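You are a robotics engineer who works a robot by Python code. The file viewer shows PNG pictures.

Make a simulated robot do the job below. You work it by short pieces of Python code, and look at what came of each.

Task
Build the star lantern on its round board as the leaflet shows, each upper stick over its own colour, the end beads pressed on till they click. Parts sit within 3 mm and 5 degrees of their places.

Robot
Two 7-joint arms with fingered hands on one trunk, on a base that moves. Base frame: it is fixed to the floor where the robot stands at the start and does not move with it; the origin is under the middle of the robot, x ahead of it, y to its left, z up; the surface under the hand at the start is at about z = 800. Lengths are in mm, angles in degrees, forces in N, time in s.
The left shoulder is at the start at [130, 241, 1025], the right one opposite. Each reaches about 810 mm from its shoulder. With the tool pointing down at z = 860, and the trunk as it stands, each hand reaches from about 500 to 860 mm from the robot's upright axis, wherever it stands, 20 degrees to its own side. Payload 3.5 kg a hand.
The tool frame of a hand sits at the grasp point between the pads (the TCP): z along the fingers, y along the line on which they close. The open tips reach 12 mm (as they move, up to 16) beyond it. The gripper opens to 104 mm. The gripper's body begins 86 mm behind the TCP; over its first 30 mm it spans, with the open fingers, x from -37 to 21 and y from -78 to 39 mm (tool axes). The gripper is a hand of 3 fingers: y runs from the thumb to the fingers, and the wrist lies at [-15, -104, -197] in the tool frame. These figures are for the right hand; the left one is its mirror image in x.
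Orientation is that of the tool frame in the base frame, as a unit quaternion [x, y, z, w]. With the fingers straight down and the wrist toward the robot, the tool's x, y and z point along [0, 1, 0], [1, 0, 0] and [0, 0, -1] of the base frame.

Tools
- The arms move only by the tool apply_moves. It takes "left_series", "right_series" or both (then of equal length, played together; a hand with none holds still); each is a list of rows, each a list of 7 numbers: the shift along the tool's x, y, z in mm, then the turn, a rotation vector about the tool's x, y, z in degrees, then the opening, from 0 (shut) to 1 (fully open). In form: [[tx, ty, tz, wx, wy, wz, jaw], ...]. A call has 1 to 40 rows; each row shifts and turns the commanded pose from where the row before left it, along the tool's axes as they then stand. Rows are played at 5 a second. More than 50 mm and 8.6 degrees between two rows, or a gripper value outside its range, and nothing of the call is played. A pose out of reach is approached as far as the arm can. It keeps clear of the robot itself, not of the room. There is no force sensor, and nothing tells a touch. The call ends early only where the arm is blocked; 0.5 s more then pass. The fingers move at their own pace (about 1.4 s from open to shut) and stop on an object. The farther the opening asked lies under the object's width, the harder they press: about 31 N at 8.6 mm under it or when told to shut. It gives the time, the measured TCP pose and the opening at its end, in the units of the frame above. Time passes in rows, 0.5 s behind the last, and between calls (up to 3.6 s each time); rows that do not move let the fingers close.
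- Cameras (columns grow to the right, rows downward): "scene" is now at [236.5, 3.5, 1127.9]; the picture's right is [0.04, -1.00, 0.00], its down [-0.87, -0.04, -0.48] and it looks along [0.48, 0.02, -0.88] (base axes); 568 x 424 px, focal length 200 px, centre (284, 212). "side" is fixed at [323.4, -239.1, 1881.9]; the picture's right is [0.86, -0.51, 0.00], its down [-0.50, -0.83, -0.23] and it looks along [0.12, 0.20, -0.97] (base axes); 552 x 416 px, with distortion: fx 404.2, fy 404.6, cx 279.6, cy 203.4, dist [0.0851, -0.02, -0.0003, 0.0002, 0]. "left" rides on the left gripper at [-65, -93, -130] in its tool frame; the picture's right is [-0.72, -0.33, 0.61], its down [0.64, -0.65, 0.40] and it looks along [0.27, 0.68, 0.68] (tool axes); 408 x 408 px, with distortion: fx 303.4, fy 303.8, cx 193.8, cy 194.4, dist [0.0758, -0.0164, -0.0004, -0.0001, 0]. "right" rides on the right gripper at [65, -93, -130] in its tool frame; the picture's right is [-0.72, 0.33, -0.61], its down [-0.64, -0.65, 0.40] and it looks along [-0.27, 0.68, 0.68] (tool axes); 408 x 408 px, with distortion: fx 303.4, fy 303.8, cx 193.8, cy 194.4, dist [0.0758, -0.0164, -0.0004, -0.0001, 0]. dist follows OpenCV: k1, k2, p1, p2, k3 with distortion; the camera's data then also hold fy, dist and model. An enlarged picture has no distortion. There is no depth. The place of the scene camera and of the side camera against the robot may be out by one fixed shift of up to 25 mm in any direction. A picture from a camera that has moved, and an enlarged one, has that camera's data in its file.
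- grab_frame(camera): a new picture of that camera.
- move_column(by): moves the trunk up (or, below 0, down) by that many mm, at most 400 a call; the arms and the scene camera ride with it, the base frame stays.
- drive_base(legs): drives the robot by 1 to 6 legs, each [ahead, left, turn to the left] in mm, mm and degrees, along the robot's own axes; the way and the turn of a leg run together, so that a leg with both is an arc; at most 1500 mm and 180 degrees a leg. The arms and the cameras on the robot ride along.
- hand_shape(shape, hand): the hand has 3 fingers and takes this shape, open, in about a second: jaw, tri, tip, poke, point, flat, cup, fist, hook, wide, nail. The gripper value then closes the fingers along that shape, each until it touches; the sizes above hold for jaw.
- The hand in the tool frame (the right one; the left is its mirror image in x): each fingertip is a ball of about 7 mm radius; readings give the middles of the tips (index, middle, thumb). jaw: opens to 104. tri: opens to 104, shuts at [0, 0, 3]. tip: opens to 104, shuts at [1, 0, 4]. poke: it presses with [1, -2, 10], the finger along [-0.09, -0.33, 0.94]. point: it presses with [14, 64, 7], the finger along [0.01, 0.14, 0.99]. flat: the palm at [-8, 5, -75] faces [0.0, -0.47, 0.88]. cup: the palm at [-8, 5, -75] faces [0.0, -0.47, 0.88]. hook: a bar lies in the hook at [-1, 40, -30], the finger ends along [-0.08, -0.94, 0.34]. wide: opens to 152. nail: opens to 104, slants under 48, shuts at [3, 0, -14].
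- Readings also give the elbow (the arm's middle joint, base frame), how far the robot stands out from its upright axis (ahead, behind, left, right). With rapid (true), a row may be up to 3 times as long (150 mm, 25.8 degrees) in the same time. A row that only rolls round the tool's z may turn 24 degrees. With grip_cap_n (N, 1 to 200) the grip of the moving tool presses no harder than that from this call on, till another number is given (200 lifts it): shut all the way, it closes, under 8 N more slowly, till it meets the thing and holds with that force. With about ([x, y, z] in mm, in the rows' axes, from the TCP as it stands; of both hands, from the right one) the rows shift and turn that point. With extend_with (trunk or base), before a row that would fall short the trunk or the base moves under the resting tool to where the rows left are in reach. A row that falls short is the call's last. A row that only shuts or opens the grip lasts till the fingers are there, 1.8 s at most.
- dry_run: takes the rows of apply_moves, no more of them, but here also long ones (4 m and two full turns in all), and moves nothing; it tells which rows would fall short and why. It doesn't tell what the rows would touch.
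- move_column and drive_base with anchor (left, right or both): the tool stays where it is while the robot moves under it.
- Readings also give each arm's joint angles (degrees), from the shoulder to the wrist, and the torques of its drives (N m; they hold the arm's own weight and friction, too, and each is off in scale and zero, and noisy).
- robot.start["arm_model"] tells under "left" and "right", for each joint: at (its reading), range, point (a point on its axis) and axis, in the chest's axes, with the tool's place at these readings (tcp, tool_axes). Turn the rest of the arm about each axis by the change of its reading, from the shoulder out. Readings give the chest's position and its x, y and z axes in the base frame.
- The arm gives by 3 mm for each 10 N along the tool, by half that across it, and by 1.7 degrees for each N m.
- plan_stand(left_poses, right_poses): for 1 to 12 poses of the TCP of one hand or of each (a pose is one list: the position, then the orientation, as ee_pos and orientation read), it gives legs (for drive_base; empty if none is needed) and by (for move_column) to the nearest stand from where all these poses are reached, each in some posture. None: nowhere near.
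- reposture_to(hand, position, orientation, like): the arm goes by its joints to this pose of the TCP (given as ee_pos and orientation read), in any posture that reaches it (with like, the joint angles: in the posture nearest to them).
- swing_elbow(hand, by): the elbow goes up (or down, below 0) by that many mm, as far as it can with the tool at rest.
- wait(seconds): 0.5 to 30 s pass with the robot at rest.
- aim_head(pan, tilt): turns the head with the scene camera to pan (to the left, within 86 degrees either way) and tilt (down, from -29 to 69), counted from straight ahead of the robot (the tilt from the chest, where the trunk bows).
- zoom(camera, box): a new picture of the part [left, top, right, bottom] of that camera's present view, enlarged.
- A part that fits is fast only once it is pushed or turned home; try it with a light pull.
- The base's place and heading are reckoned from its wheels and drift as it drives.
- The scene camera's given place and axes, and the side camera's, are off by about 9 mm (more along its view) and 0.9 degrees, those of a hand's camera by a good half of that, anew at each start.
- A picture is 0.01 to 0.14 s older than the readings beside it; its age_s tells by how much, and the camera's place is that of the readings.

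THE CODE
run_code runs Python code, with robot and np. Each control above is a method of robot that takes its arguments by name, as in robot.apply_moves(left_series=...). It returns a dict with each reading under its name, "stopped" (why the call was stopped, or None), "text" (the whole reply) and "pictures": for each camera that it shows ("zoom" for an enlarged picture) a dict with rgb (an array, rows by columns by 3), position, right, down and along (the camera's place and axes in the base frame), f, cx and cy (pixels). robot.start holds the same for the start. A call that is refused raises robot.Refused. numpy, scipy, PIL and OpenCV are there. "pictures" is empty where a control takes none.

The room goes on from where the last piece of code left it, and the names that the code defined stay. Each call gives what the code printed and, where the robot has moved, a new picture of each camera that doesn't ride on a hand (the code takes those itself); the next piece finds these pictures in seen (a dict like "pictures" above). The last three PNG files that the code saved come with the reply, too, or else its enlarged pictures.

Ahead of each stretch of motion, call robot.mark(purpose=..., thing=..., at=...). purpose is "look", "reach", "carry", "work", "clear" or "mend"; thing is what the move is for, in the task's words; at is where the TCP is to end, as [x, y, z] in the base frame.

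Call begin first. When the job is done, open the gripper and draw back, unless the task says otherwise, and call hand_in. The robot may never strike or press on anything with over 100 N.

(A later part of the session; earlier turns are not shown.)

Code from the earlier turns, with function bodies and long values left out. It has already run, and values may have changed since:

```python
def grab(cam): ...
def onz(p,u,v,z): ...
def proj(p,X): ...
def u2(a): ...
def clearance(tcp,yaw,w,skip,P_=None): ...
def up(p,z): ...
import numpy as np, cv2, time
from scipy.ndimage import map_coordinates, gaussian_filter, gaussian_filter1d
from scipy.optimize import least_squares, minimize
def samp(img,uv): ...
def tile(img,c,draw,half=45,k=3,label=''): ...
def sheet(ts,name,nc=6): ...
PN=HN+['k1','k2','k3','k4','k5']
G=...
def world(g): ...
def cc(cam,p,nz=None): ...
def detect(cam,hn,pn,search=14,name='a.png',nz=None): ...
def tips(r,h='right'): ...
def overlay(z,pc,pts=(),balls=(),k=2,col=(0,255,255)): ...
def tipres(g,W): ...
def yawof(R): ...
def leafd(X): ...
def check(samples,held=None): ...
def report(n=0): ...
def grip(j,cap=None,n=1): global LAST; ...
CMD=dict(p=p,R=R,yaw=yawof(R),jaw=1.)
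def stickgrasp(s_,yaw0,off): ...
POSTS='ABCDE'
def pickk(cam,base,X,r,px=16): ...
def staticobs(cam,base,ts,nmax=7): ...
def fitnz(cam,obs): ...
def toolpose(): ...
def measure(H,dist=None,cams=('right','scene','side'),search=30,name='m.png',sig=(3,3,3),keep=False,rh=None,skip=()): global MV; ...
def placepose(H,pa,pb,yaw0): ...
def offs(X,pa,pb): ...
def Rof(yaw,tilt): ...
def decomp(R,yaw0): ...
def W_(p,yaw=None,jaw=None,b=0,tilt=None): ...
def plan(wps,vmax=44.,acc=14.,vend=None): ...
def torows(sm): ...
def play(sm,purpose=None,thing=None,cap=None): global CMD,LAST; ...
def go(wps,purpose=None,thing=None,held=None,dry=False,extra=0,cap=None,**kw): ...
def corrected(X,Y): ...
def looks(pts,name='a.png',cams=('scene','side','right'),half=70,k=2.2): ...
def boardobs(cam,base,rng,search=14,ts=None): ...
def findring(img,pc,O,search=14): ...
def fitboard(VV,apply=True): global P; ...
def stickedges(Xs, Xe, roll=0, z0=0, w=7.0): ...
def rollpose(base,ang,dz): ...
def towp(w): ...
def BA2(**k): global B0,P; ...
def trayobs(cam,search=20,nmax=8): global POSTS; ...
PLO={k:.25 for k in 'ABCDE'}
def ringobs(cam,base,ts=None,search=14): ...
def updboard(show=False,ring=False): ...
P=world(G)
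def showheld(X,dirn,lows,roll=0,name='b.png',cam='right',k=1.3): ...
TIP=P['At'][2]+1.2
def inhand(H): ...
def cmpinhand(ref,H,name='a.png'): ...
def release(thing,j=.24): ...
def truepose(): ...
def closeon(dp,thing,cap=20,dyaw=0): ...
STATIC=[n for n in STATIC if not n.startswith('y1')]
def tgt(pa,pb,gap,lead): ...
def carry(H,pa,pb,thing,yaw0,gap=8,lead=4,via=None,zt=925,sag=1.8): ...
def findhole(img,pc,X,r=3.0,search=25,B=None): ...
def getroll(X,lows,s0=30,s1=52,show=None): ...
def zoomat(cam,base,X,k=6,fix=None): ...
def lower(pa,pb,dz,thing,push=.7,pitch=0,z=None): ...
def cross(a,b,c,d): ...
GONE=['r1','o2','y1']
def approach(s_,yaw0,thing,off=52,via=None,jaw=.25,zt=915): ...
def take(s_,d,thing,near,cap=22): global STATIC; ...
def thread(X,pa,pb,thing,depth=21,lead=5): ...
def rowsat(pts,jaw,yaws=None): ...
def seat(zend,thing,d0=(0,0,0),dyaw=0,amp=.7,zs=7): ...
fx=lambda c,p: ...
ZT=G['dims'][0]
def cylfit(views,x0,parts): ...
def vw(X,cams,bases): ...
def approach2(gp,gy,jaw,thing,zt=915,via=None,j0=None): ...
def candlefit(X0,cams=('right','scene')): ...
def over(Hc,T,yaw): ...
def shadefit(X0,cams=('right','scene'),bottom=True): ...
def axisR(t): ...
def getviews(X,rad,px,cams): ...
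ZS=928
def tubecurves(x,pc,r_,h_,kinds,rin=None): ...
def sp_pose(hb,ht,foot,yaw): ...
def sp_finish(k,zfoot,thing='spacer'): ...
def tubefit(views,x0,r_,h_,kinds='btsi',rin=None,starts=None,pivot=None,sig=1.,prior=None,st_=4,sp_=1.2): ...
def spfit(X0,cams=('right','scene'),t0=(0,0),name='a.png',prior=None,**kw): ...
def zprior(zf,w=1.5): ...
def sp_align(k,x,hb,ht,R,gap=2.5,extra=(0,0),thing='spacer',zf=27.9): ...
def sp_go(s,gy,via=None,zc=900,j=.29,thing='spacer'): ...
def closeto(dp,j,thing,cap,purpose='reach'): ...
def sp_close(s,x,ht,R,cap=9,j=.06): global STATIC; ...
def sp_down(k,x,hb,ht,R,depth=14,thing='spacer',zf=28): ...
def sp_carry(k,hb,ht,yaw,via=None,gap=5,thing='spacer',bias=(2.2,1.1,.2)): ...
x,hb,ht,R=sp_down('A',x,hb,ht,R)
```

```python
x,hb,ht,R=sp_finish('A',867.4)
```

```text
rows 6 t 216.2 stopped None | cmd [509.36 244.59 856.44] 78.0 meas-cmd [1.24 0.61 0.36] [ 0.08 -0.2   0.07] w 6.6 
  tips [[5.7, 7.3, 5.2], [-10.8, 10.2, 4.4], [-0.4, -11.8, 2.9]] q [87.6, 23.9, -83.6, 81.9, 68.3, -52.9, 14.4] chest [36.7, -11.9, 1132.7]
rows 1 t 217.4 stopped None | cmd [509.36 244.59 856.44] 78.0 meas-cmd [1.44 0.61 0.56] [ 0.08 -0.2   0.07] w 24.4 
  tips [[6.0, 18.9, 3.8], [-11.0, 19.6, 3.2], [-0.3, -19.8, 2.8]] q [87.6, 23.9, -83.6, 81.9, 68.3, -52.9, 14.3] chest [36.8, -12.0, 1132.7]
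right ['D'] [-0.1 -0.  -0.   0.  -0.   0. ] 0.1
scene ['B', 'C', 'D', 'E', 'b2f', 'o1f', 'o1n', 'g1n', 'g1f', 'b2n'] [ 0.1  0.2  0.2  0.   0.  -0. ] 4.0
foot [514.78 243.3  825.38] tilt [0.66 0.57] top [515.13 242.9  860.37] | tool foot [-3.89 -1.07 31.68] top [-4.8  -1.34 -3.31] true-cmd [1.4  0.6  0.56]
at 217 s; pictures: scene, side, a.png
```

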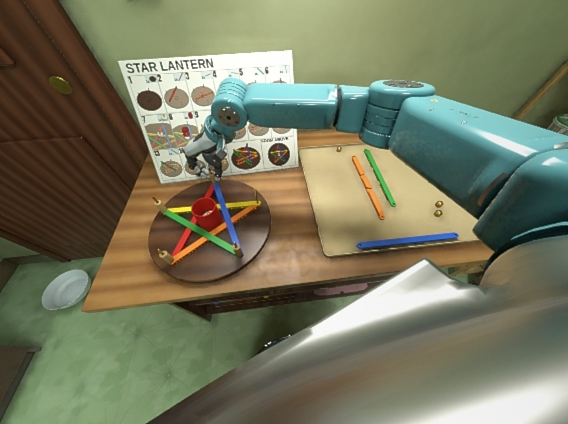

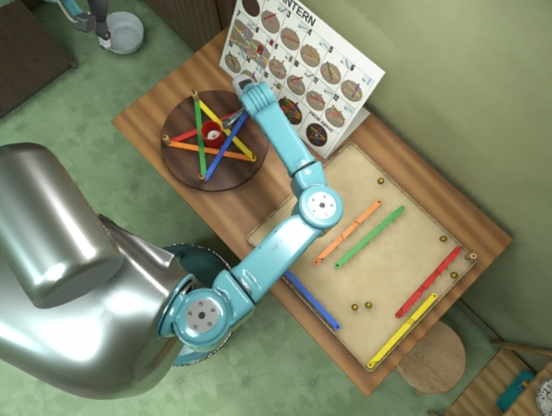

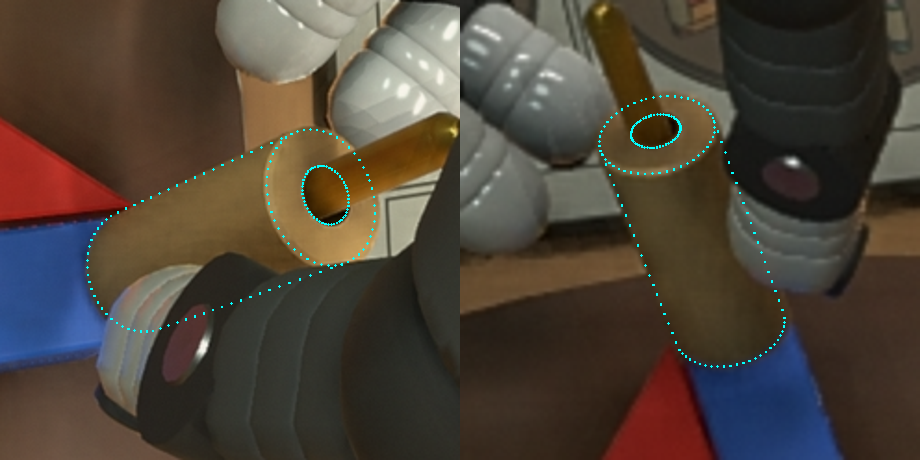

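```python
PLO['A']=.74
x,hb,ht,R=sp_go('s5',-12.,via=[W_([520,-10,ZS],70,b=120)])
```

```text
rows 25 t 222.6 stopped None | cmd [ 787.14 -409.84  835.8 ] -12.0 meas-cmd [-0.34  1.54 -1.  ] [ 0.09  0.07 -0.18] w 30.3 
  tips [[5.2, 22.3, 3.7], [-11.4, 22.4, 4.9], [0.5, -23.8, 3.1]] q [78.6, 77.3, -81.4, 52.4, 78.1, -41.9, 27.2] chest [37.3, -9.6, 1131.6]
right ['s5'] [ 0.1 -0.3  0.2 -0.   0.   0. ] 0.1
scene ['A', 'B', 'C', 'D', 'E', 'r2f', 'y2f', 'g1f', 'r2n', 'o1f', 'g1n', 'y2n'] [-0.3  0.1 -0.   0.1 -0.  -0. ] 9.5
foot [ 789.14 -410.76  804.6 ] tilt [0.51 0.34] top [ 789.34 -411.07  839.6 ] | tool foot [-1.71  2.7  30.43] top [-1.93  2.91 -4.57] true-cmd [-0.24  1.27 -0.77]
at 223 s; pictures: scene, side, a.png
```

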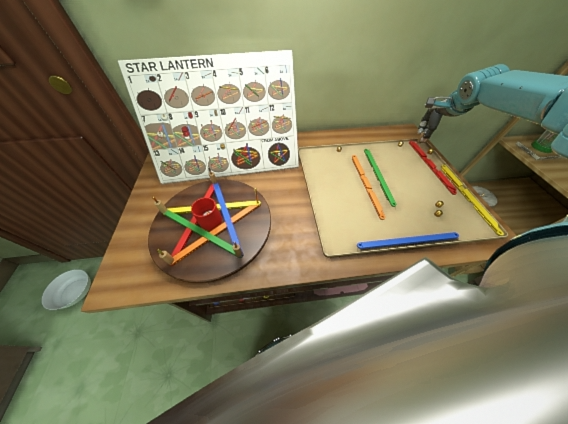

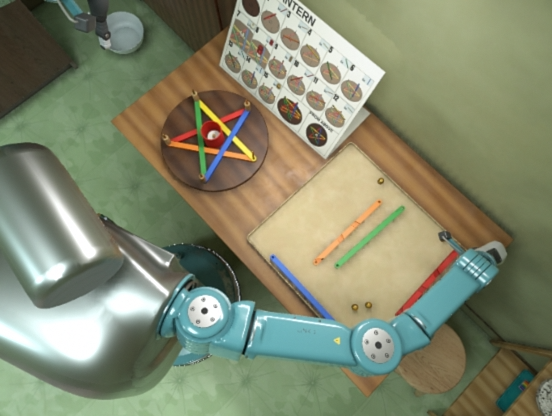

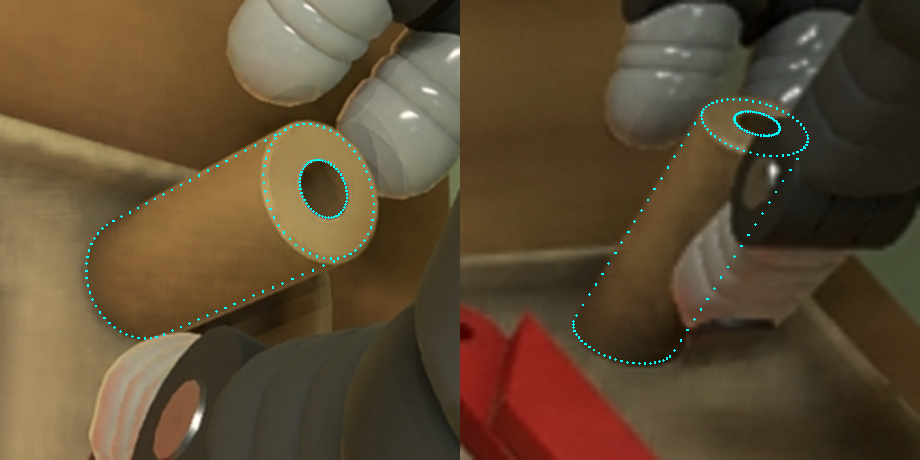

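```python
x,hb,ht,R=sp_close('s5',x,ht,R)
ts=[];bs=grab('scene');bd=grab('side');rg={k:(PLO[k],.92) for k in POSTS}
o1_=boardobs('scene',bs,rg,ts=ts);o2_=boardobs('side',bd,rg,ts=ts)
sheet(ts,'b.png',5)
print([o[1] for o in o1_],[o[1] for o in o2_]);print(o1_[0])
```

```text
shift [2.4 0.1 0. ]
rows 3 t 224.4 stopped None | cmd [ 789.52 -409.77  835.8 ] -12.0 meas-cmd [ 0.88  0.57 -1.3 ] [ 0.    0.   -0.09] w 9.9 
  tips [[5.6, 10.5, 2.3], [-11.6, 11.5, 3.5], [0.0, -10.5, 2.1]] q [78.7, 76.7, -81.2, 51.2, 78.5, -41.9, 26.3] chest [37.3, -9.6, 1131.6]
right [] [0. 0. 0. 0. 0. 0.] 0
scene ['A', 'B', 'C', 'D', 'E', 'r2f', 'y2f', 'g1f', 'r2n', 'o1f', 'g1n', 'y2n'] [-0.3  0.2 -0.   0.1 -0.  -0. ] 9.7
foot [ 789.15 -412.3   804.74] tilt [-1.07  2.53] top [ 790.69 -411.64  839.7 ] | tool foot [-3.29 -0.58 29.76] top [-2.33  0.79 -5.2 ] true-cmd [ 0.88  0.57 -1.3 ]
['A', 'B', 'C', 'D', 'E'] ['C', 'D', 'E']
('post', 'A', {'position': array([ 158.7,   13.1, 1244.2]), 'right': array([ 0.1, -1. ,  0. ]), 'down': array([-0.8, -0.1, -0.6]), 'along': array([ 0.6,  0.1, -0.8]), 'f': 1194.8, 'cx': 722.9, 'cy': 453.9, 'age_s': 0.05}, {'p0': array([284.9, 220.5]), 'p1': array([278. , 200.8]), 'h0': np.float64(0.74), 'h1': np.float64(0.92), 'n': array([ 0.9, -0.4]), 's': np.float64(0.9209055797645769), 'sc': np.float64(0.31475557385039804), 'w': array([5.3, 5.4]), 'd': array([-0.6,  0.4])})
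at 224 s; pictures: scene, side, a.png, b.png
```

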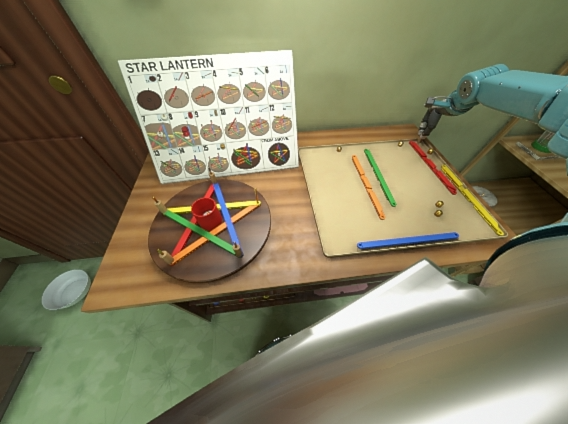

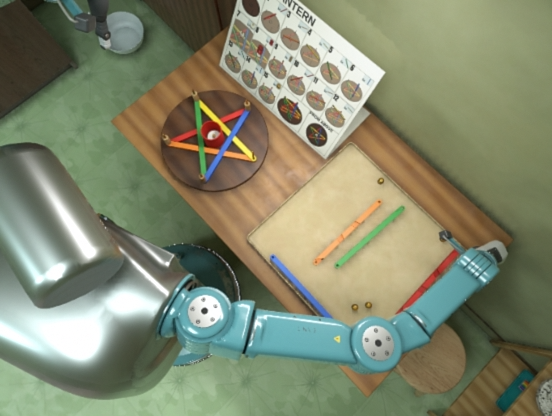

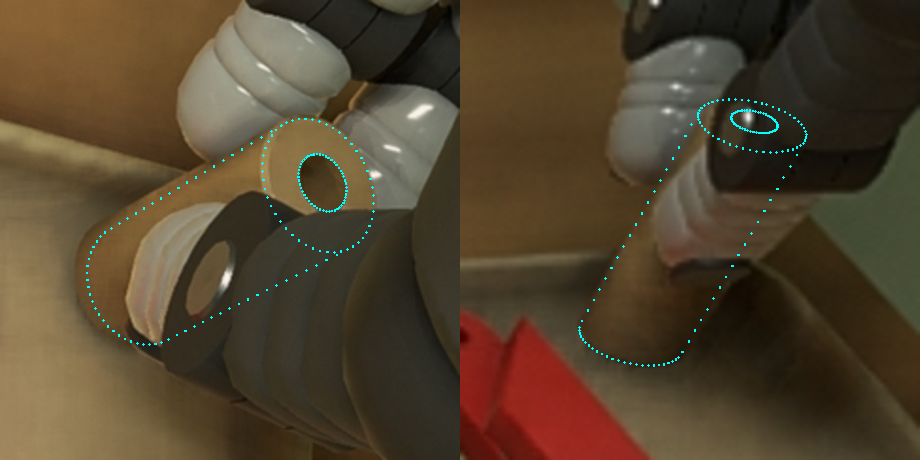

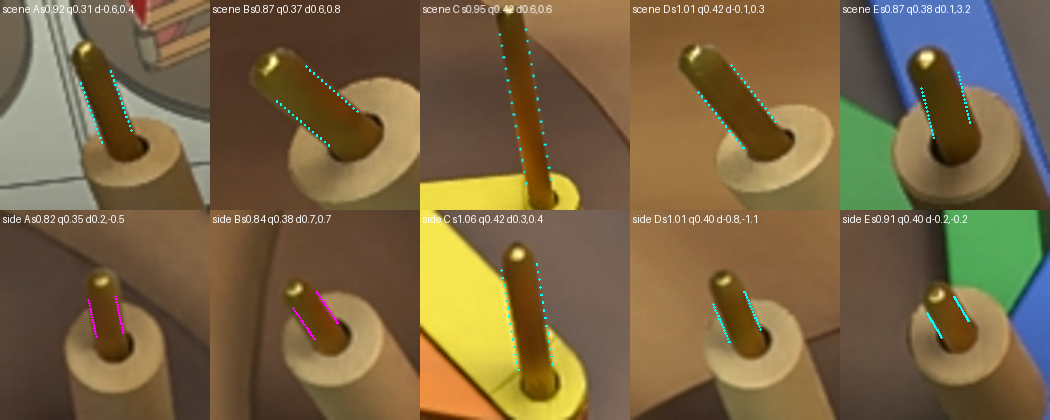

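```python
STATIC=[n for n in STATIC if not n.startswith('y2')]
updboard()
x,hb,ht,R=sp_carry('C',np.array([-2.,-.8,30.]),np.array([-2.4,-.6,-5.]),92.)
print('off',x[:3]-P['Ct'])
```

```text
[['B', 'C', 'D', 'E'], ['A', 'B', 'C', 'D', 'E', 'r2f', 'g1f', 'r2n', 'o1f', 'g1n', 'b2n', 'o1n', 'b2f']]
board shift [-0.01 -0.09  0.1 ] sd [0.11 0.25 0.05] max 2.9 [array([ 0.,  0., -0., -0.,  0.,  0.]), array([ 0.03,  0.05, -0.03,  0.02,  0.02, -0.01])]
rows 23 t 229.5 stopped None | cmd [448.86 109.23 916.18] 92.0 meas-cmd [1.54 2.77 0.82] [ 0.35  0.08 -0.39] w 10.0 
  tips [[6.6, 9.2, 2.4], [-10.9, 9.8, 4.1], [0.5, -10.7, 2.4]] q [89.9, 50.3, -79.4, 116.7, 79.6, -57.4, 6.8] chest [37.5, -11.4, 1131.6]
right ['B', 'C', 'D'] [ 0.7 -0.3  0.  -0.  -0.   0. ] 2.2
scene ['A', 'B', 'C', 'D', 'E', 'b2f', 'o1n', 'g1n', 'b2n', 'r2n'] [-0.1  0.   0.   0.   0.   0. ] 3.2
foot [451.46 110.16 887.27] tilt [-3.58  1.79] top [452.55 112.34 922.18] | tool foot [ 0.02 -1.93 29.71] top [-1.5   0.64 -5.16] true-cmd [2.26 2.5  0.82]
off [-2.   0.4  7.1]
at 230 s; pictures: scene, side, a.png
```

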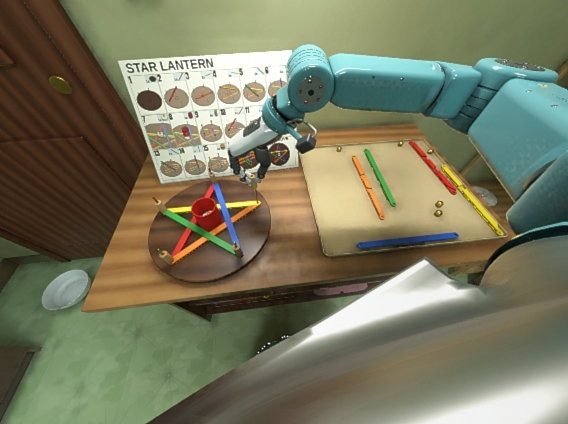

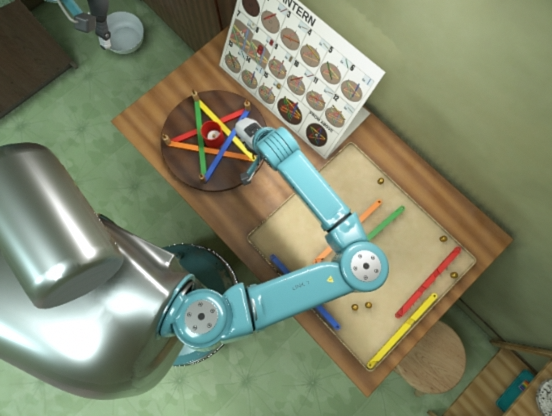

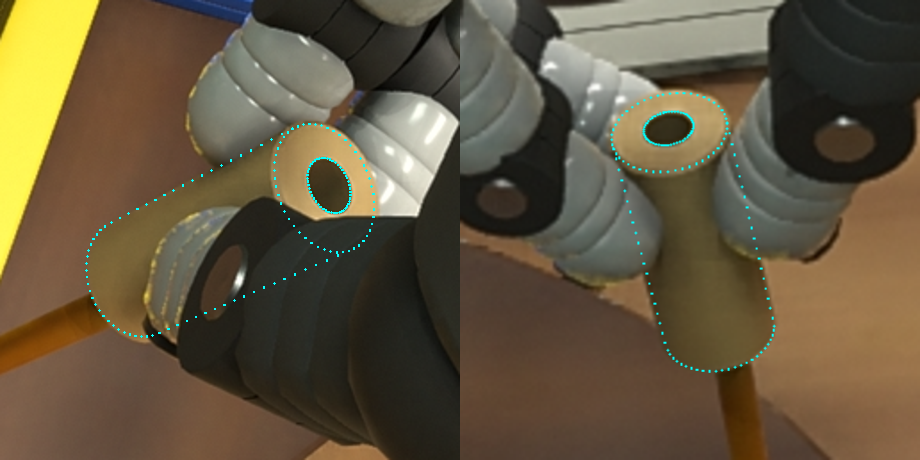

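```python
x[3:5]*=.8
x,hb,ht,R=sp_down('C',x,hb,ht,R)
print('off',x[:3]-P['Ct'])
```

```text
corr [ 1.2 -1.9  0. ] [ 2.9 -1.4]
rows 5 t 230.9 stopped None | cmd [450.07 107.37 896.32] 92.0 meas-cmd [3.33 1.03 0.08] [ 0.15  0.07 -0.27] w 10.0 
  tips [[6.6, 9.2, 2.4], [-10.9, 9.8, 4.1], [0.5, -10.7, 2.4]] q [86.1, 52.5, -80.0, 118.6, 74.6, -52.6, 6.8] chest [37.6, -11.4, 1131.6]
right ['D'] [-0.1  0.  -0.  -0.  -0.   0. ] 0.1
scene ['A', 'B', 'D', 'E', 'b2f', 'o1n', 'g1n', 'b2n', 'r2n'] [-0.1 -0.1 -0.1  0.   0.   0. ] 3.4
foot [453.24 109.07 867.53] tilt [-0.54  0.17] top [453.35 109.4  902.53] | tool foot [ 1.11 -1.   28.84] top [-0.3   1.34 -6.05] true-cmd [3.23 1.03 0.08]
off [ -0.2  -0.7 -12.7]
at 231 s; pictures: scene, side, a.png
```

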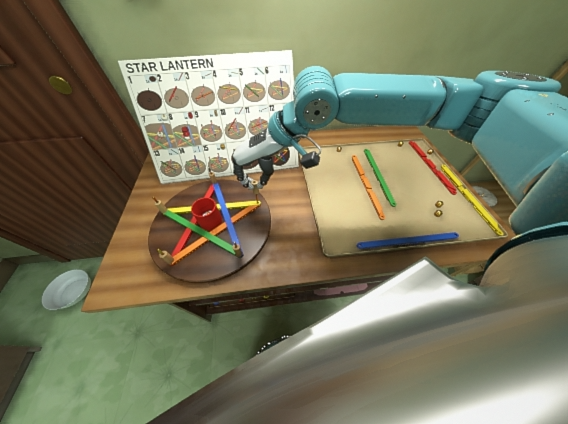

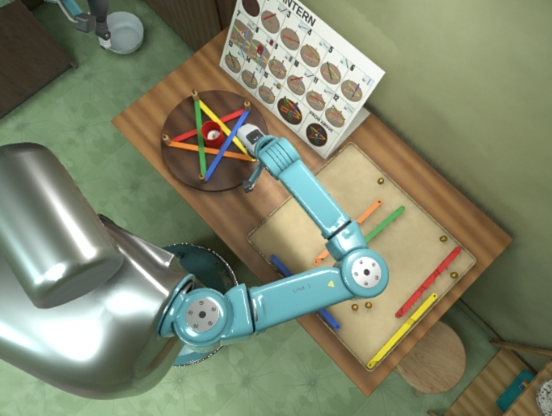

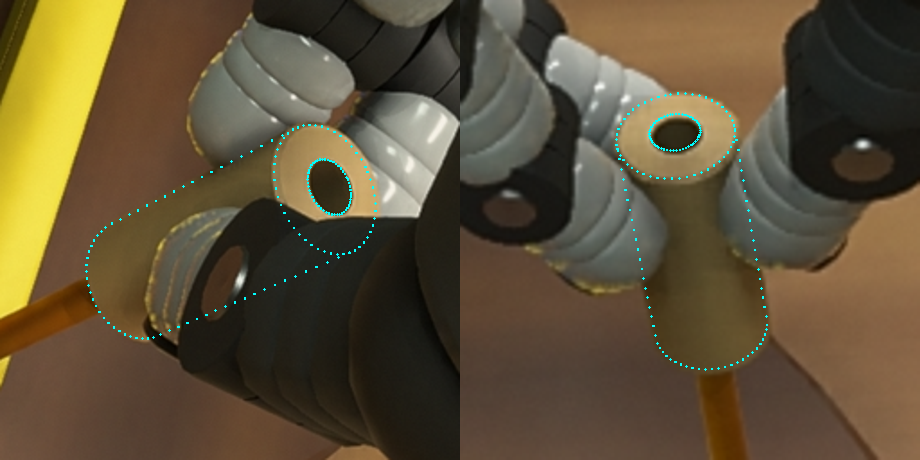

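```python
x,hb,ht,R=sp_finish('C',867.2)
PLO['C']=.74
for n in ['r2f','r2n','y2f','y2n','o1f','o1n','g1f','g1n','b2f','b2n']: print(n,P[n])
looks([P['r2f'],P['r2n'],P['y2f'],P['y2n']],name='b.png',cams=('scene','side'),half=60,k=2)
```

```text
rows 6 t 232.4 stopped None | cmd [450.07 107.37 856.12] 92.0 meas-cmd [1.93 1.63 0.58] [ 0.26  0.08 -0.39] w 10.0 
  tips [[6.6, 9.2, 2.4], [-10.9, 10.3, 3.3], [0.5, -10.7, 2.4]] q [82.9, 52.0, -83.6, 116.9, 69.9, -47.8, 6.7] chest [38.2, -11.4, 1130.7]
rows 1 t 233.8 stopped None | cmd [450.07 107.37 856.12] 92.0 meas-cmd [1.93 1.63 0.78] [ 0.26  0.08 -0.39] w 22.4 
  tips [[6.1, 18.3, 3.7], [-11.4, 19.1, 4.7], [-0.1, -19.6, 3.8]] q [82.9, 52.0, -83.6, 116.9, 69.9, -47.8, 6.7] chest [38.2, -11.4, 1130.7]
right ['D'] [ 0.1 -0.   0.  -0.  -0.  -0. ] 0.0
scene ['A', 'B', 'D', 'E', 'b2f', 'o1n', 'g1n', 'g1f', 'b2n', 'r2n'] [-0.  -0.  -0.1  0.   0.   0. ] 3.9
foot [453.27 109.7  826.03] tilt [0.8  0.37] top [453.49 109.21 861.03] | tool foot [-0.03 -1.17 30.88] top [-1.53  0.42 -4.05] true-cmd [2.04 1.62 0.78]
r2f [ 781.9 -381.8  809.6]
r2n [ 550.5 -436.4  809.6]
y2f [ 655.1 -444.5  814.6]
y2n [ 422.1 -491.6  809.6]
o1f [ 679.6 -170.7  814.6]
o1n [ 446.3 -216.6  809.6]
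g1f [ 723.7 -216.8  809.6]
g1n [ 488.7 -252.8  814.6]
b2f [ 357.3 -146.1  814.6]
b2n [ 404.4 -379.1  814.6]
at 234 s; pictures: scene, side, a.png, b.png
```

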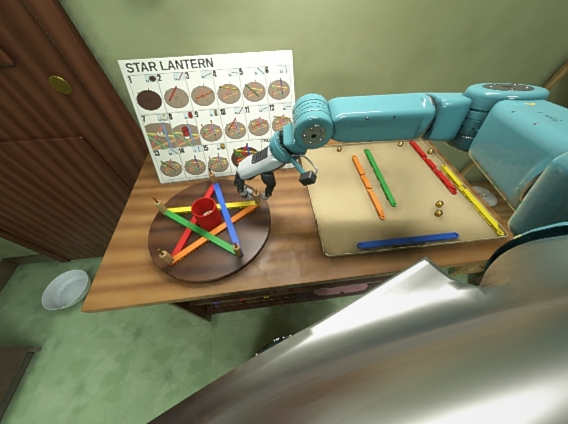

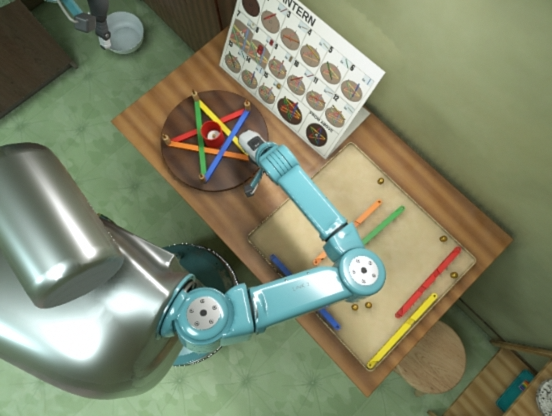

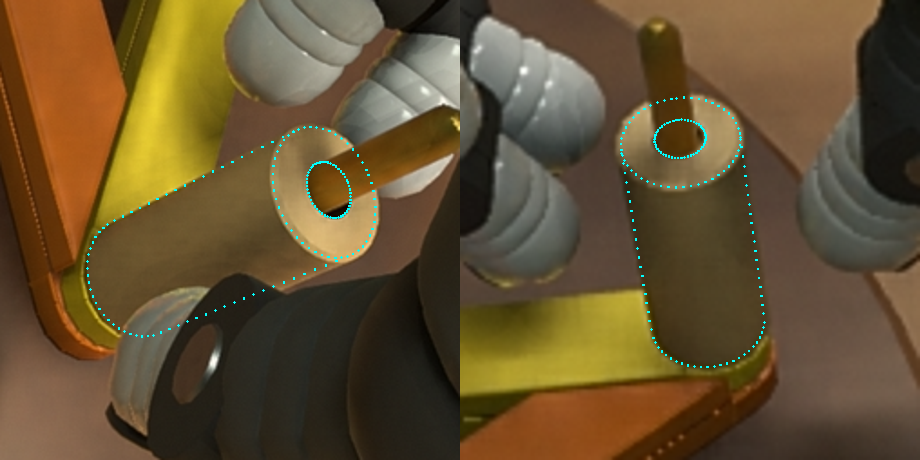

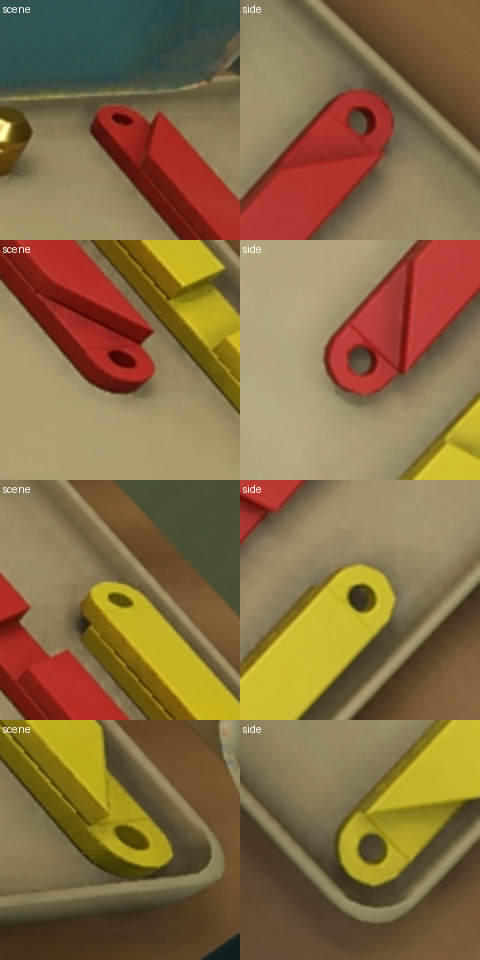

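```python
print({k:(np.shape(v) if not isinstance(v,dict) else list(v)) for k,v in G.items()})
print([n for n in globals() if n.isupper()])
sv=STATIC;STATIC=['y2f','y2n']
for cam in ('scene','side'):
    ts=[];b=grab(cam);sp=POSTS;POSTS='';o=staticobs(cam,b,ts,7);POSTS=sp
    for q in o: print(cam,q[0],q[1],{k:v for k,v in q[3].items()} if isinstance(q[3],dict) else q[3])
STATIC=sv
looks([P[k]-[0,0,8] for k in ['k1','k2','k3','k4','k5']],name='b.png',cams=('scene','side'),half=45,k=2.4)
```

```text
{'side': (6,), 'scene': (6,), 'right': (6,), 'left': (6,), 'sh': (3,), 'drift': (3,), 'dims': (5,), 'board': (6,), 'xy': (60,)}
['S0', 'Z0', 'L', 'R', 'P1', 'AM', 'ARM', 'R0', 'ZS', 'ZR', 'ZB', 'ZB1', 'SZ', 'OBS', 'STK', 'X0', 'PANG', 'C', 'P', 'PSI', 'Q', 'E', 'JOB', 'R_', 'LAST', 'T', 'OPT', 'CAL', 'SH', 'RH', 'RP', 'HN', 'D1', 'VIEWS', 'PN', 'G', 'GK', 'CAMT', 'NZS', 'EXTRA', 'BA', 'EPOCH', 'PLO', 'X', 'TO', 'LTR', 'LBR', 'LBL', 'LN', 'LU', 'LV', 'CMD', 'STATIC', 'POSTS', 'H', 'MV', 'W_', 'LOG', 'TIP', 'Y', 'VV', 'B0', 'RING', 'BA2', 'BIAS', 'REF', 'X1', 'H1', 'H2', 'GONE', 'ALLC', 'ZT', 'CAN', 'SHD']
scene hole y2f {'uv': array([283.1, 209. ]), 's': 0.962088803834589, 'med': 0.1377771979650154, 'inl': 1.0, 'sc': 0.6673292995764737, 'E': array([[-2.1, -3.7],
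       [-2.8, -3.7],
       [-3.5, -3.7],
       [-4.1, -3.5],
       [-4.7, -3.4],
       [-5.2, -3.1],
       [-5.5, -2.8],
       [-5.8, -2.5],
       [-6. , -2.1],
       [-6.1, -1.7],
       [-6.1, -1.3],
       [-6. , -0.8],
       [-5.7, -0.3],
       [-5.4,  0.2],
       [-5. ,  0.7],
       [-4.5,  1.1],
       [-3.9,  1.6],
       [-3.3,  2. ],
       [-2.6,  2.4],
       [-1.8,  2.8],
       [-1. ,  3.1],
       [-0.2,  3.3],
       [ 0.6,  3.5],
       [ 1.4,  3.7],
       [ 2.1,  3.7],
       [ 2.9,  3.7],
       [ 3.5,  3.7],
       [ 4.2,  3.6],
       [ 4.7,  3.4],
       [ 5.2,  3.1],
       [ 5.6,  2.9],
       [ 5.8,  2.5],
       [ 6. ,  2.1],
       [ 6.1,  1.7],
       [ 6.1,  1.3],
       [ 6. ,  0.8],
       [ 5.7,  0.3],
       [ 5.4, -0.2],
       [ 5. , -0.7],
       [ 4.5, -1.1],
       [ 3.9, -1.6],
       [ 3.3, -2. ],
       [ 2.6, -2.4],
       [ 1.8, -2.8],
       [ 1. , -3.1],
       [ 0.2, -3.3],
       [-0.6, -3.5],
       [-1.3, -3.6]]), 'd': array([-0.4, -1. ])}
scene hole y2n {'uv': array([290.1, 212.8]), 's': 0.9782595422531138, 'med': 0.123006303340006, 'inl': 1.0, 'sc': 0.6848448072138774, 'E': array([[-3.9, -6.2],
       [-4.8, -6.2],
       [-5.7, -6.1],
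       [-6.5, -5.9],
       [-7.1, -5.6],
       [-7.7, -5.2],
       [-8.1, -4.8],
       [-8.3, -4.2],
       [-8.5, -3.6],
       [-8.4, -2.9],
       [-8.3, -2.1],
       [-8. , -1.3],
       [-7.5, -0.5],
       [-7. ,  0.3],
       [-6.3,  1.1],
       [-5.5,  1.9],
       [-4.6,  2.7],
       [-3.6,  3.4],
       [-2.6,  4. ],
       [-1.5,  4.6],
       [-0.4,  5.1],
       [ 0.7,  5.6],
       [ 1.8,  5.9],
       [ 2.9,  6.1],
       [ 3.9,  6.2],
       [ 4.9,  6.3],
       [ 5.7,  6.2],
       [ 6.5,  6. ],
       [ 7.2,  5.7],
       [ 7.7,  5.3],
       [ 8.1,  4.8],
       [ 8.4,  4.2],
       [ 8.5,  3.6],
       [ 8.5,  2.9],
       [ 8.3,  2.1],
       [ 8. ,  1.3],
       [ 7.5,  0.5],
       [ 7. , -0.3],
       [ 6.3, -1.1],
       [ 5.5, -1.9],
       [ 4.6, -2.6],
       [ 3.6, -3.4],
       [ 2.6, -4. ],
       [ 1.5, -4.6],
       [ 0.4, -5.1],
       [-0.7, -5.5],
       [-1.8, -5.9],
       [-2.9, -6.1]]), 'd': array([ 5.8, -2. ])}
at 234 s; pictures: b.png
```

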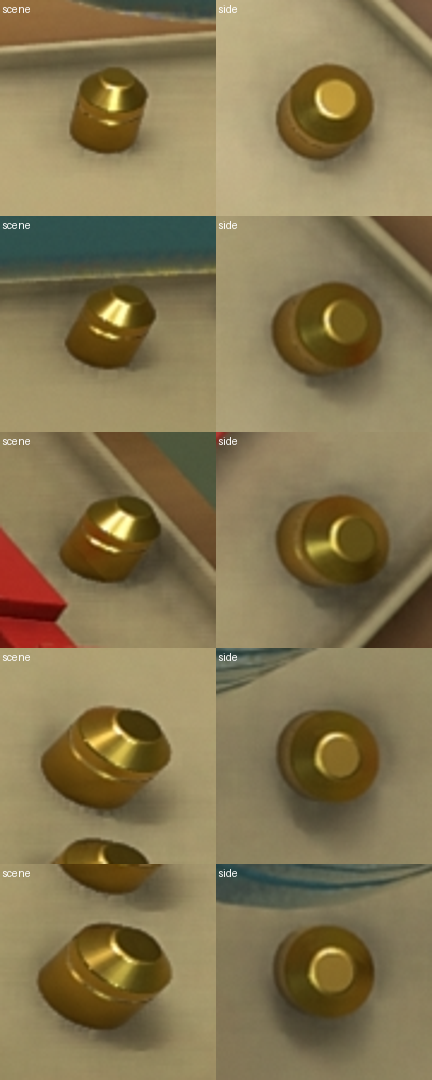

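```python
print(PN if len(PN)<60 else len(PN)); print(G['xy'].reshape(-1,2)[:3],G['dims'])
def setxy(n,xy):
    global P
    XY=G['xy'].reshape(-1,2);i=np.argmin(np.linalg.norm(XY-P[n][:2],axis=1));assert np.linalg.norm(XY[i]-P[n][:2])<.01,(XY[i],P[n])
    G['xy'][2*i:2*i+2]=xy;P=world(G)
b=grab('scene');so=staticobs('scene',b,[],8);nz,e=fitnz('scene',so);print(nz,e)
sv=STATIC;STATIC=['y2f','y2n'];sp=POSTS;POSTS='';o=staticobs('scene',b,[],7);POSTS=sp;STATIC=sv
new={}
for q in o:
    pc=cc('scene',q[2],nz);new[q[1]]=onz(pc,q[3]['uv'],P[q[1]][2]);print(q[1],new[q[1]],P[q[1]])
print(np.linalg.norm((np.ravel(new['y2f'])-np.ravel(new['y2n']))[:2]))
```

```text
['r1f', 'r1n', 'r2f', 'r2n', 'o1f', 'o1n', 'o2f', 'o2n', 'y1f', 'y1n', 'y2f', 'y2n', 'g1f', 'g1n', 'g2f', 'g2n', 'b1f', 'b1n', 'b2f', 'b2n', 's1', 's2', 's3', 's4', 's5', 'k1', 'k2', 'k3', 'k4', 'k5']
[[ 718.8 -358.6]
 [ 485.8 -405.8]
 [ 781.9 -381.8]] [804.5  10.   35.   15.6 237.8]
[-0.   0.2  0.1  0.   0.  -0. ] 3.5669909280275656
Traceback (most recent call last):
  File "code142", line 10, in <module>
    pc=cc('scene',q[2],nz);new[q[1]]=onz(pc,q[3]['uv'],P[q[1]][2]);print(q[1],new[q[1]],P[q[1]])
                                     ~~~^^^^^^^^^^^^^^^^^^^^^^^^^^
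TypeError: onz() missing 1 required positional argument: 'z'
at 234 s; pictures: 3144_zoom.png, 3145_zoom.png, 3146_zoom.png
```

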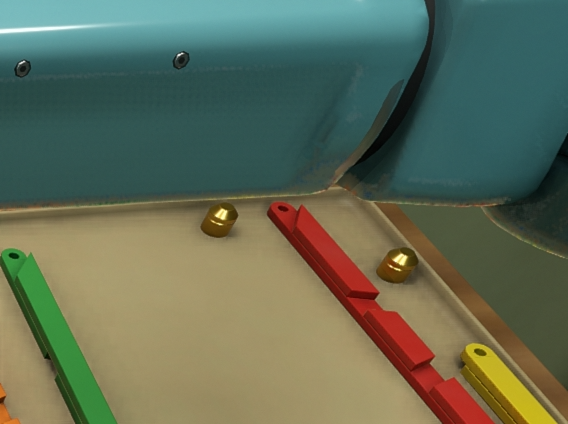

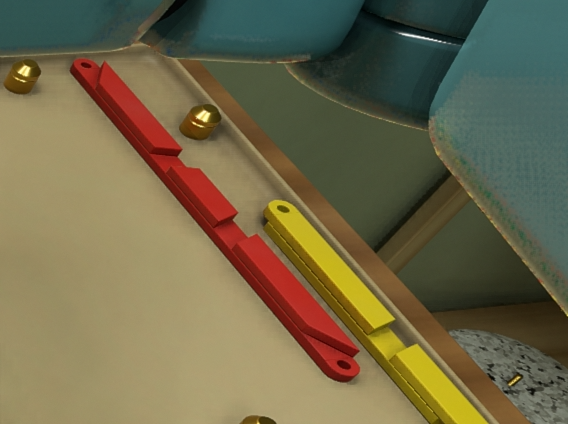

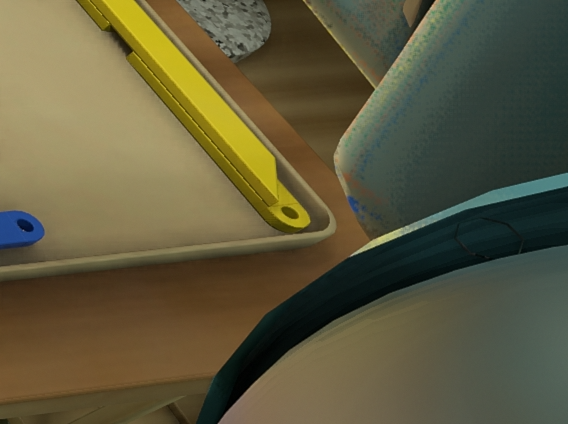

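```python
new={}
for q in o:
    pc=cc('scene',q[2],nz);new[q[1]]=onz(pc,*q[3]['uv'],P[q[1]][2]);print(q[1],new[q[1]],P[q[1]])
print(np.linalg.norm((np.ravel(new['y2f'])-np.ravel(new['y2n']))[:2]))
for n in new: setxy(n,np.ravel(new[n])[:2])
STATIC+=['y2f','y2n']
def beadcurves(x,pc,sh):
    r0,r1,z1,z2,r2,z3=sh
    c=x[:3];A=axisR(x[3:5]) if len(x)>3 else np.eye(3);out=[]
    v=(pc['position']-c)@A;a0=np.arctan2(v[1],v[0])
    def circ(r,z,a): return proj(pc,c+np.c_[r*np.cos(a),r*np.sin(a),z+0*a]@A.T)
    out.append(circ(r0,0,a0+np.linspace(-1.3,1.3,25)))
    out.append(circ(r1,z2,a0+np.linspace(-3.1,3.1,50)))
    out.append(circ(r2,z3,a0+np.linspace(-3.1,3.1,30)))
    if np.linalg.norm(v[:2])>r0+1:
      for sg in (1,-1):
        a=a0+sg*np.arccos(r0/np.linalg.norm(v[:2]));zz=np.linspace(.5,z1-2,6)
        out.append(proj(pc,c+np.c_[r0*np.cos(a)+0*zz,r0*np.sin(a)+0*zz,zz]@A.T))
    return out
def mkims(views,sig=1.):
    ims=[]
    for z,pc in views:
        im=gaussian_filter(np.log(z['rgb']+12.),(sig,sig,0));ims.append((np.gradient(im,axis=1),np.gradient(im,axis=0),pc))
    return ims
def escore(ims,cf):
    s=0
    for gx,gy,pc in ims:
        for q in cf(pc):
            d=np.gradient(q,axis=0);n=np.c_[-d[:,1],d[:,0]]/np.linalg.norm(d,axis=1)[:,None]
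            s+=np.sqrt(np.linalg.norm(samp(gx,q)*n[:,:1]+samp(gy,q)*n[:,1:],axis=1)+1e-4).sum()
    return s
def NM(f,x,sts=(.6,.25),n=600):
    x=np.array(x,float)
    for st in sts: x=minimize(f,x,method='Nelder-Mead',options=dict(initial_simplex=np.vstack([x,x+st*np.eye(len(x))]),xatol=.01,maxfev=n)).x
    return x
BSH=np.array([7.6,8,9,11,3.5,15.6])
KV={};KX={}
bs=grab('scene');bd=grab('side')
for k in ['k1','k2','k3','k4','k5']:
    X=P[k]-[0,0,8];zs=zoomat('scene',bs,X,k=6,fix=lambda c,p:cc(c,p,nz));zd=zoomat('side',bd,X,k=6)
    views=[(zs,cc('scene',zs,nz)),(zd,cc('side',zd))];KV[k]=(views,mkims(views));KX[k]=up(P[k],ZT)
for it in range(3):
    for k in KV:
        f=lambda xy:-escore(KV[k][1],lambda pc:beadcurves(np.r_[xy,ZT],pc,BSH))
        g=[KX[k][:2]+[a,b_] for a in np.arange(-2,2.1,.4) for b_ in np.arange(-2,2.1,.4)]
        KX[k]=np.r_[NM(f,min(g,key=f),(.3,)),ZT]
    s_=NM(lambda s:-sum(escore(KV[k][1],lambda pc:beadcurves(KX[k],pc,[s[0],s[1],9,s[2],s[3],s[4]])) for k in KV),BSH[[0,1,3,4,5]],(.5,),300)
    BSH=np.array([s_[0],s_[1],9,s_[2],s_[3],s_[4]]);print(BSH)
ts=[]
for j in (0,1):
  for k in KV:
    z,pc=KV[k][0][j];q=np.vstack(beadcurves(KX[k],pc,BSH));hf=int(np.ptp(q,axis=0).max()*.75)+4;ts.append(tile(z['rgb'],(q.max(0)+q.min(0))/2,[(q,(0,255,255))],half=hf,k=120/hf))
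sheet(ts,'a.png',5)
for k in KV: print(k,KX[k],KX[k]-P[k])
```

```text
y2f [ 655.3 -444.1  814.6] [ 655.1 -444.5  814.6]
y2n [ 422.9 -494.1  809.6] [ 422.1 -491.6  809.6]
237.75951568504388
[ 7.8  7.8  9.  11.8  3.5 15.7]
[ 7.7  7.8  9.  11.9  3.5 15.8]
[ 7.7  7.8  9.  12.   3.5 15.9]
k1 [ 717.3 -125.1  804.5] [  0.2  -0.3 -15.6]
k2 [ 764.9 -340.4  804.5] [  0.6  -0.9 -15.6]
k3 [ 730.5 -429.2  804.5] [  1.8  -1.1 -15.6]
k4 [ 501.1 -377.1  804.5] [  0.6  -0.3 -15.6]
k5 [ 468.9 -363.4  804.5] [  0.1   0.1 -15.6]
at 234 s; pictures: a.png
```

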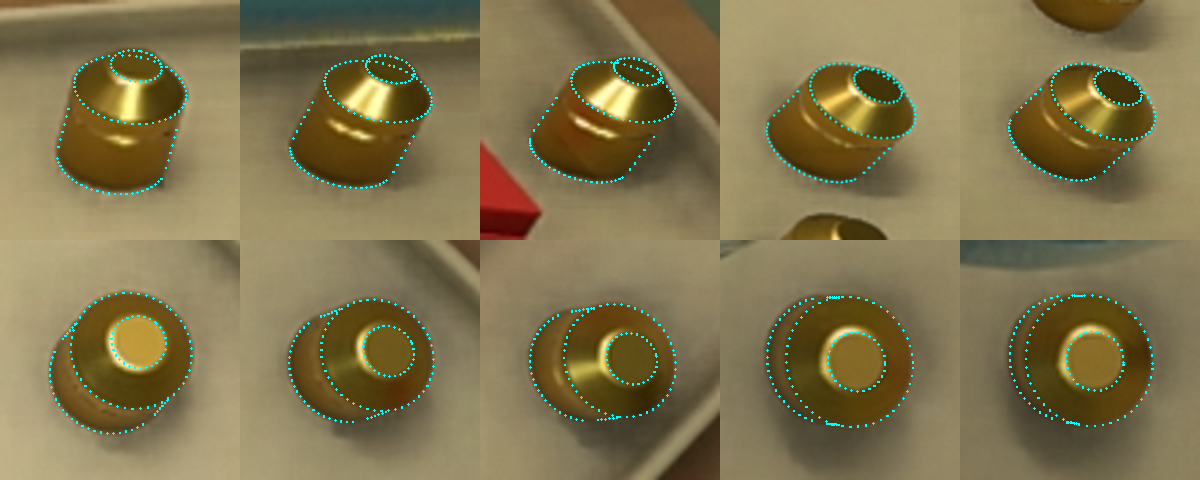

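```python
for k in KV: setxy(k,KX[k][:2])
gp,gy=stickgrasp('r2',-76,60);gp=gp-1.2*u2(gy);print(gp,gy,clearance(gp,gy,22,GONE+['r2']))
c=CMD['p'];g=gp-np.array([1.,1.,0])
wps=[W_(up(c,900),jaw=CMD['jaw'],b=8),W_(up(c,ZS),tilt=[0,0],b=24),W_(up(g,905),gy,.21,b=45),W_(up(g,834),gy,.21)]
go(wps,'reach','upper red stick',vend=6)
tp,tR=truepose();d=up(gp,817.5)-tp;print('to go',d,'tool',d@tR,'yaw err',(yawof(tR)-gy+180)%360-180)
looks([up(gp,815)],cams=('right','scene'),half=140,k=1.6)
```

```text
[ 724.3 -394.1  804.5] -76.71451011508185 (np.float64(4.3), 'i', 'k3')
rows 29 t 240.1 stopped None | cmd [ 723.33 -395.12  834.  ] -76.71 meas-cmd [-0.13  0.12 -0.1 ] [0.23 0.03 0.15] w 22.5 
  tips [[7.1, 17.7, 4.4], [-11.2, 17.5, 4.2], [0.3, -18.3, 3.3]] q [80.8, 72.4, -81.3, 64.6, 53.1, -86.3, 105.8] chest [38.0, -11.5, 1131.1]
static ['r2f', 'r2n'] [ 0.54  0.32 -0.27  0.01 -0.04 -0.03] 0.0 true [ 723.74 -394.68  833.63] true-cmd [ 0.42  0.44 -0.37]
to go [  0.6   0.6 -16.1] tool [ 0.7 -0.3 16.1] yaw err 0.1270733148794534
at 240 s; pictures: scene, side, a.png
```

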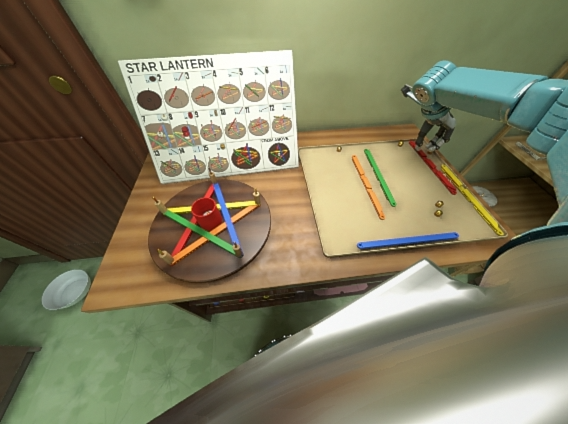

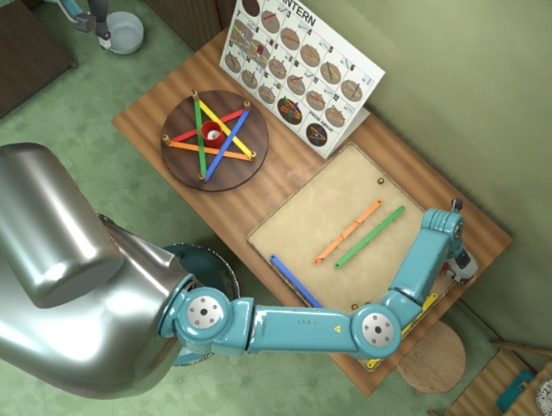

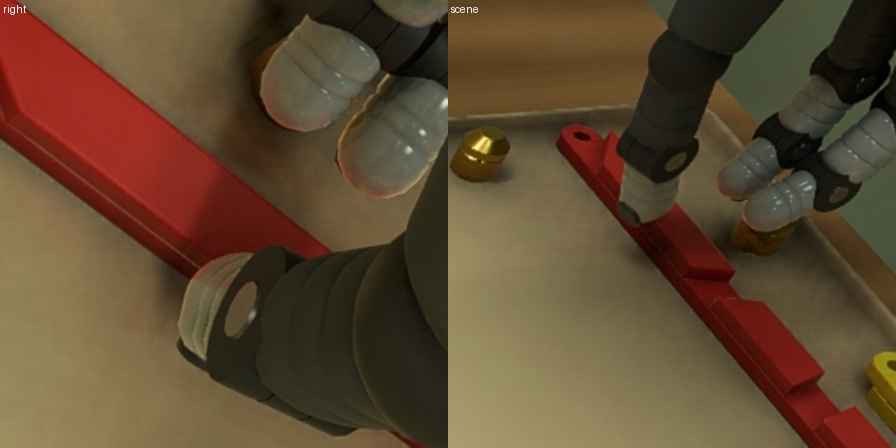

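```python
c=CMD['p']+[0,.3,0];y=CMD['yaw'];zc=CMD['p'][2]+d[2]
play(np.array([np.r_[up(c,z),y,.175,0,0] for z in (830,825,821,zc)]),'reach','upper red stick')
X,H=take('r2',np.zeros(3),'upper red stick','f',cap=22)
print(X,H)
looks([P['k3']-[0,0,8]],cams=('right','scene'),half=100,k=2,name='b.png')
```

```text
rows 4 t 241.3 stopped None | cmd [ 723.33 -394.82  817.87] -76.71 meas-cmd [ 0.47  1.22 -1.47] [0.23 0.03 0.15] w 19.8 
  tips [[5.9, 15.4, 3.3], [-10.9, 15.9, 3.2], [0.2, -15.2, 0.9]] q [78.8, 71.3, -81.5, 63.2, 53.2, -84.2, 106.7] chest [38.0, -11.4, 1131.1]
rows 2 t 242.4 stopped None | cmd [ 723.33 -394.82  817.87] -76.71 meas-cmd [ 0.47  1.32 -1.67] [0.23 0.03 0.15] w 11.9 
  tips [[5.1, 12.5, 2.7], [-11.9, 11.1, 3.7], [-0.4, -11.3, 1.9]] q [78.8, 71.3, -81.5, 63.2, 53.2, -84.2, 106.7] chest [38.0, -11.4, 1131.1]
  right ['h0'] max 0.1 [ 0.1  -0.84  0.54 -0.   -0.01 -0.02]
  scene ['A', 'B', 'C', 'D', 'E', 'y2f', 'g1f', 'o1f', 'g1n', 'y2n', 'b2n', 'o1n', 'h0', 'h1'] max 2.6 [-0.01  0.24  0.07  0.    0.03 -0.01]
  side ['B', 'C', 'D', 'E'] max 1.7 [0. 0. 0. 0. 0. 0.]
  world [[782.38, -384.17, 809.75], [548.95, -429.52, 809.67]] sd [[0.77, 0.59, 0.65], [0.86, 0.98, 0.96]] 
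  tool [[59.23, 3.71, 7.02], [-178.34, -6.36, 6.98]]
[[ 782.4 -384.2  809.7]
 [ 548.9 -429.5  809.7]] [[  59.2    3.7    7. ]
 [-178.3   -6.4    7. ]]
at 242 s; pictures: scene, side, m.png, b.png
```

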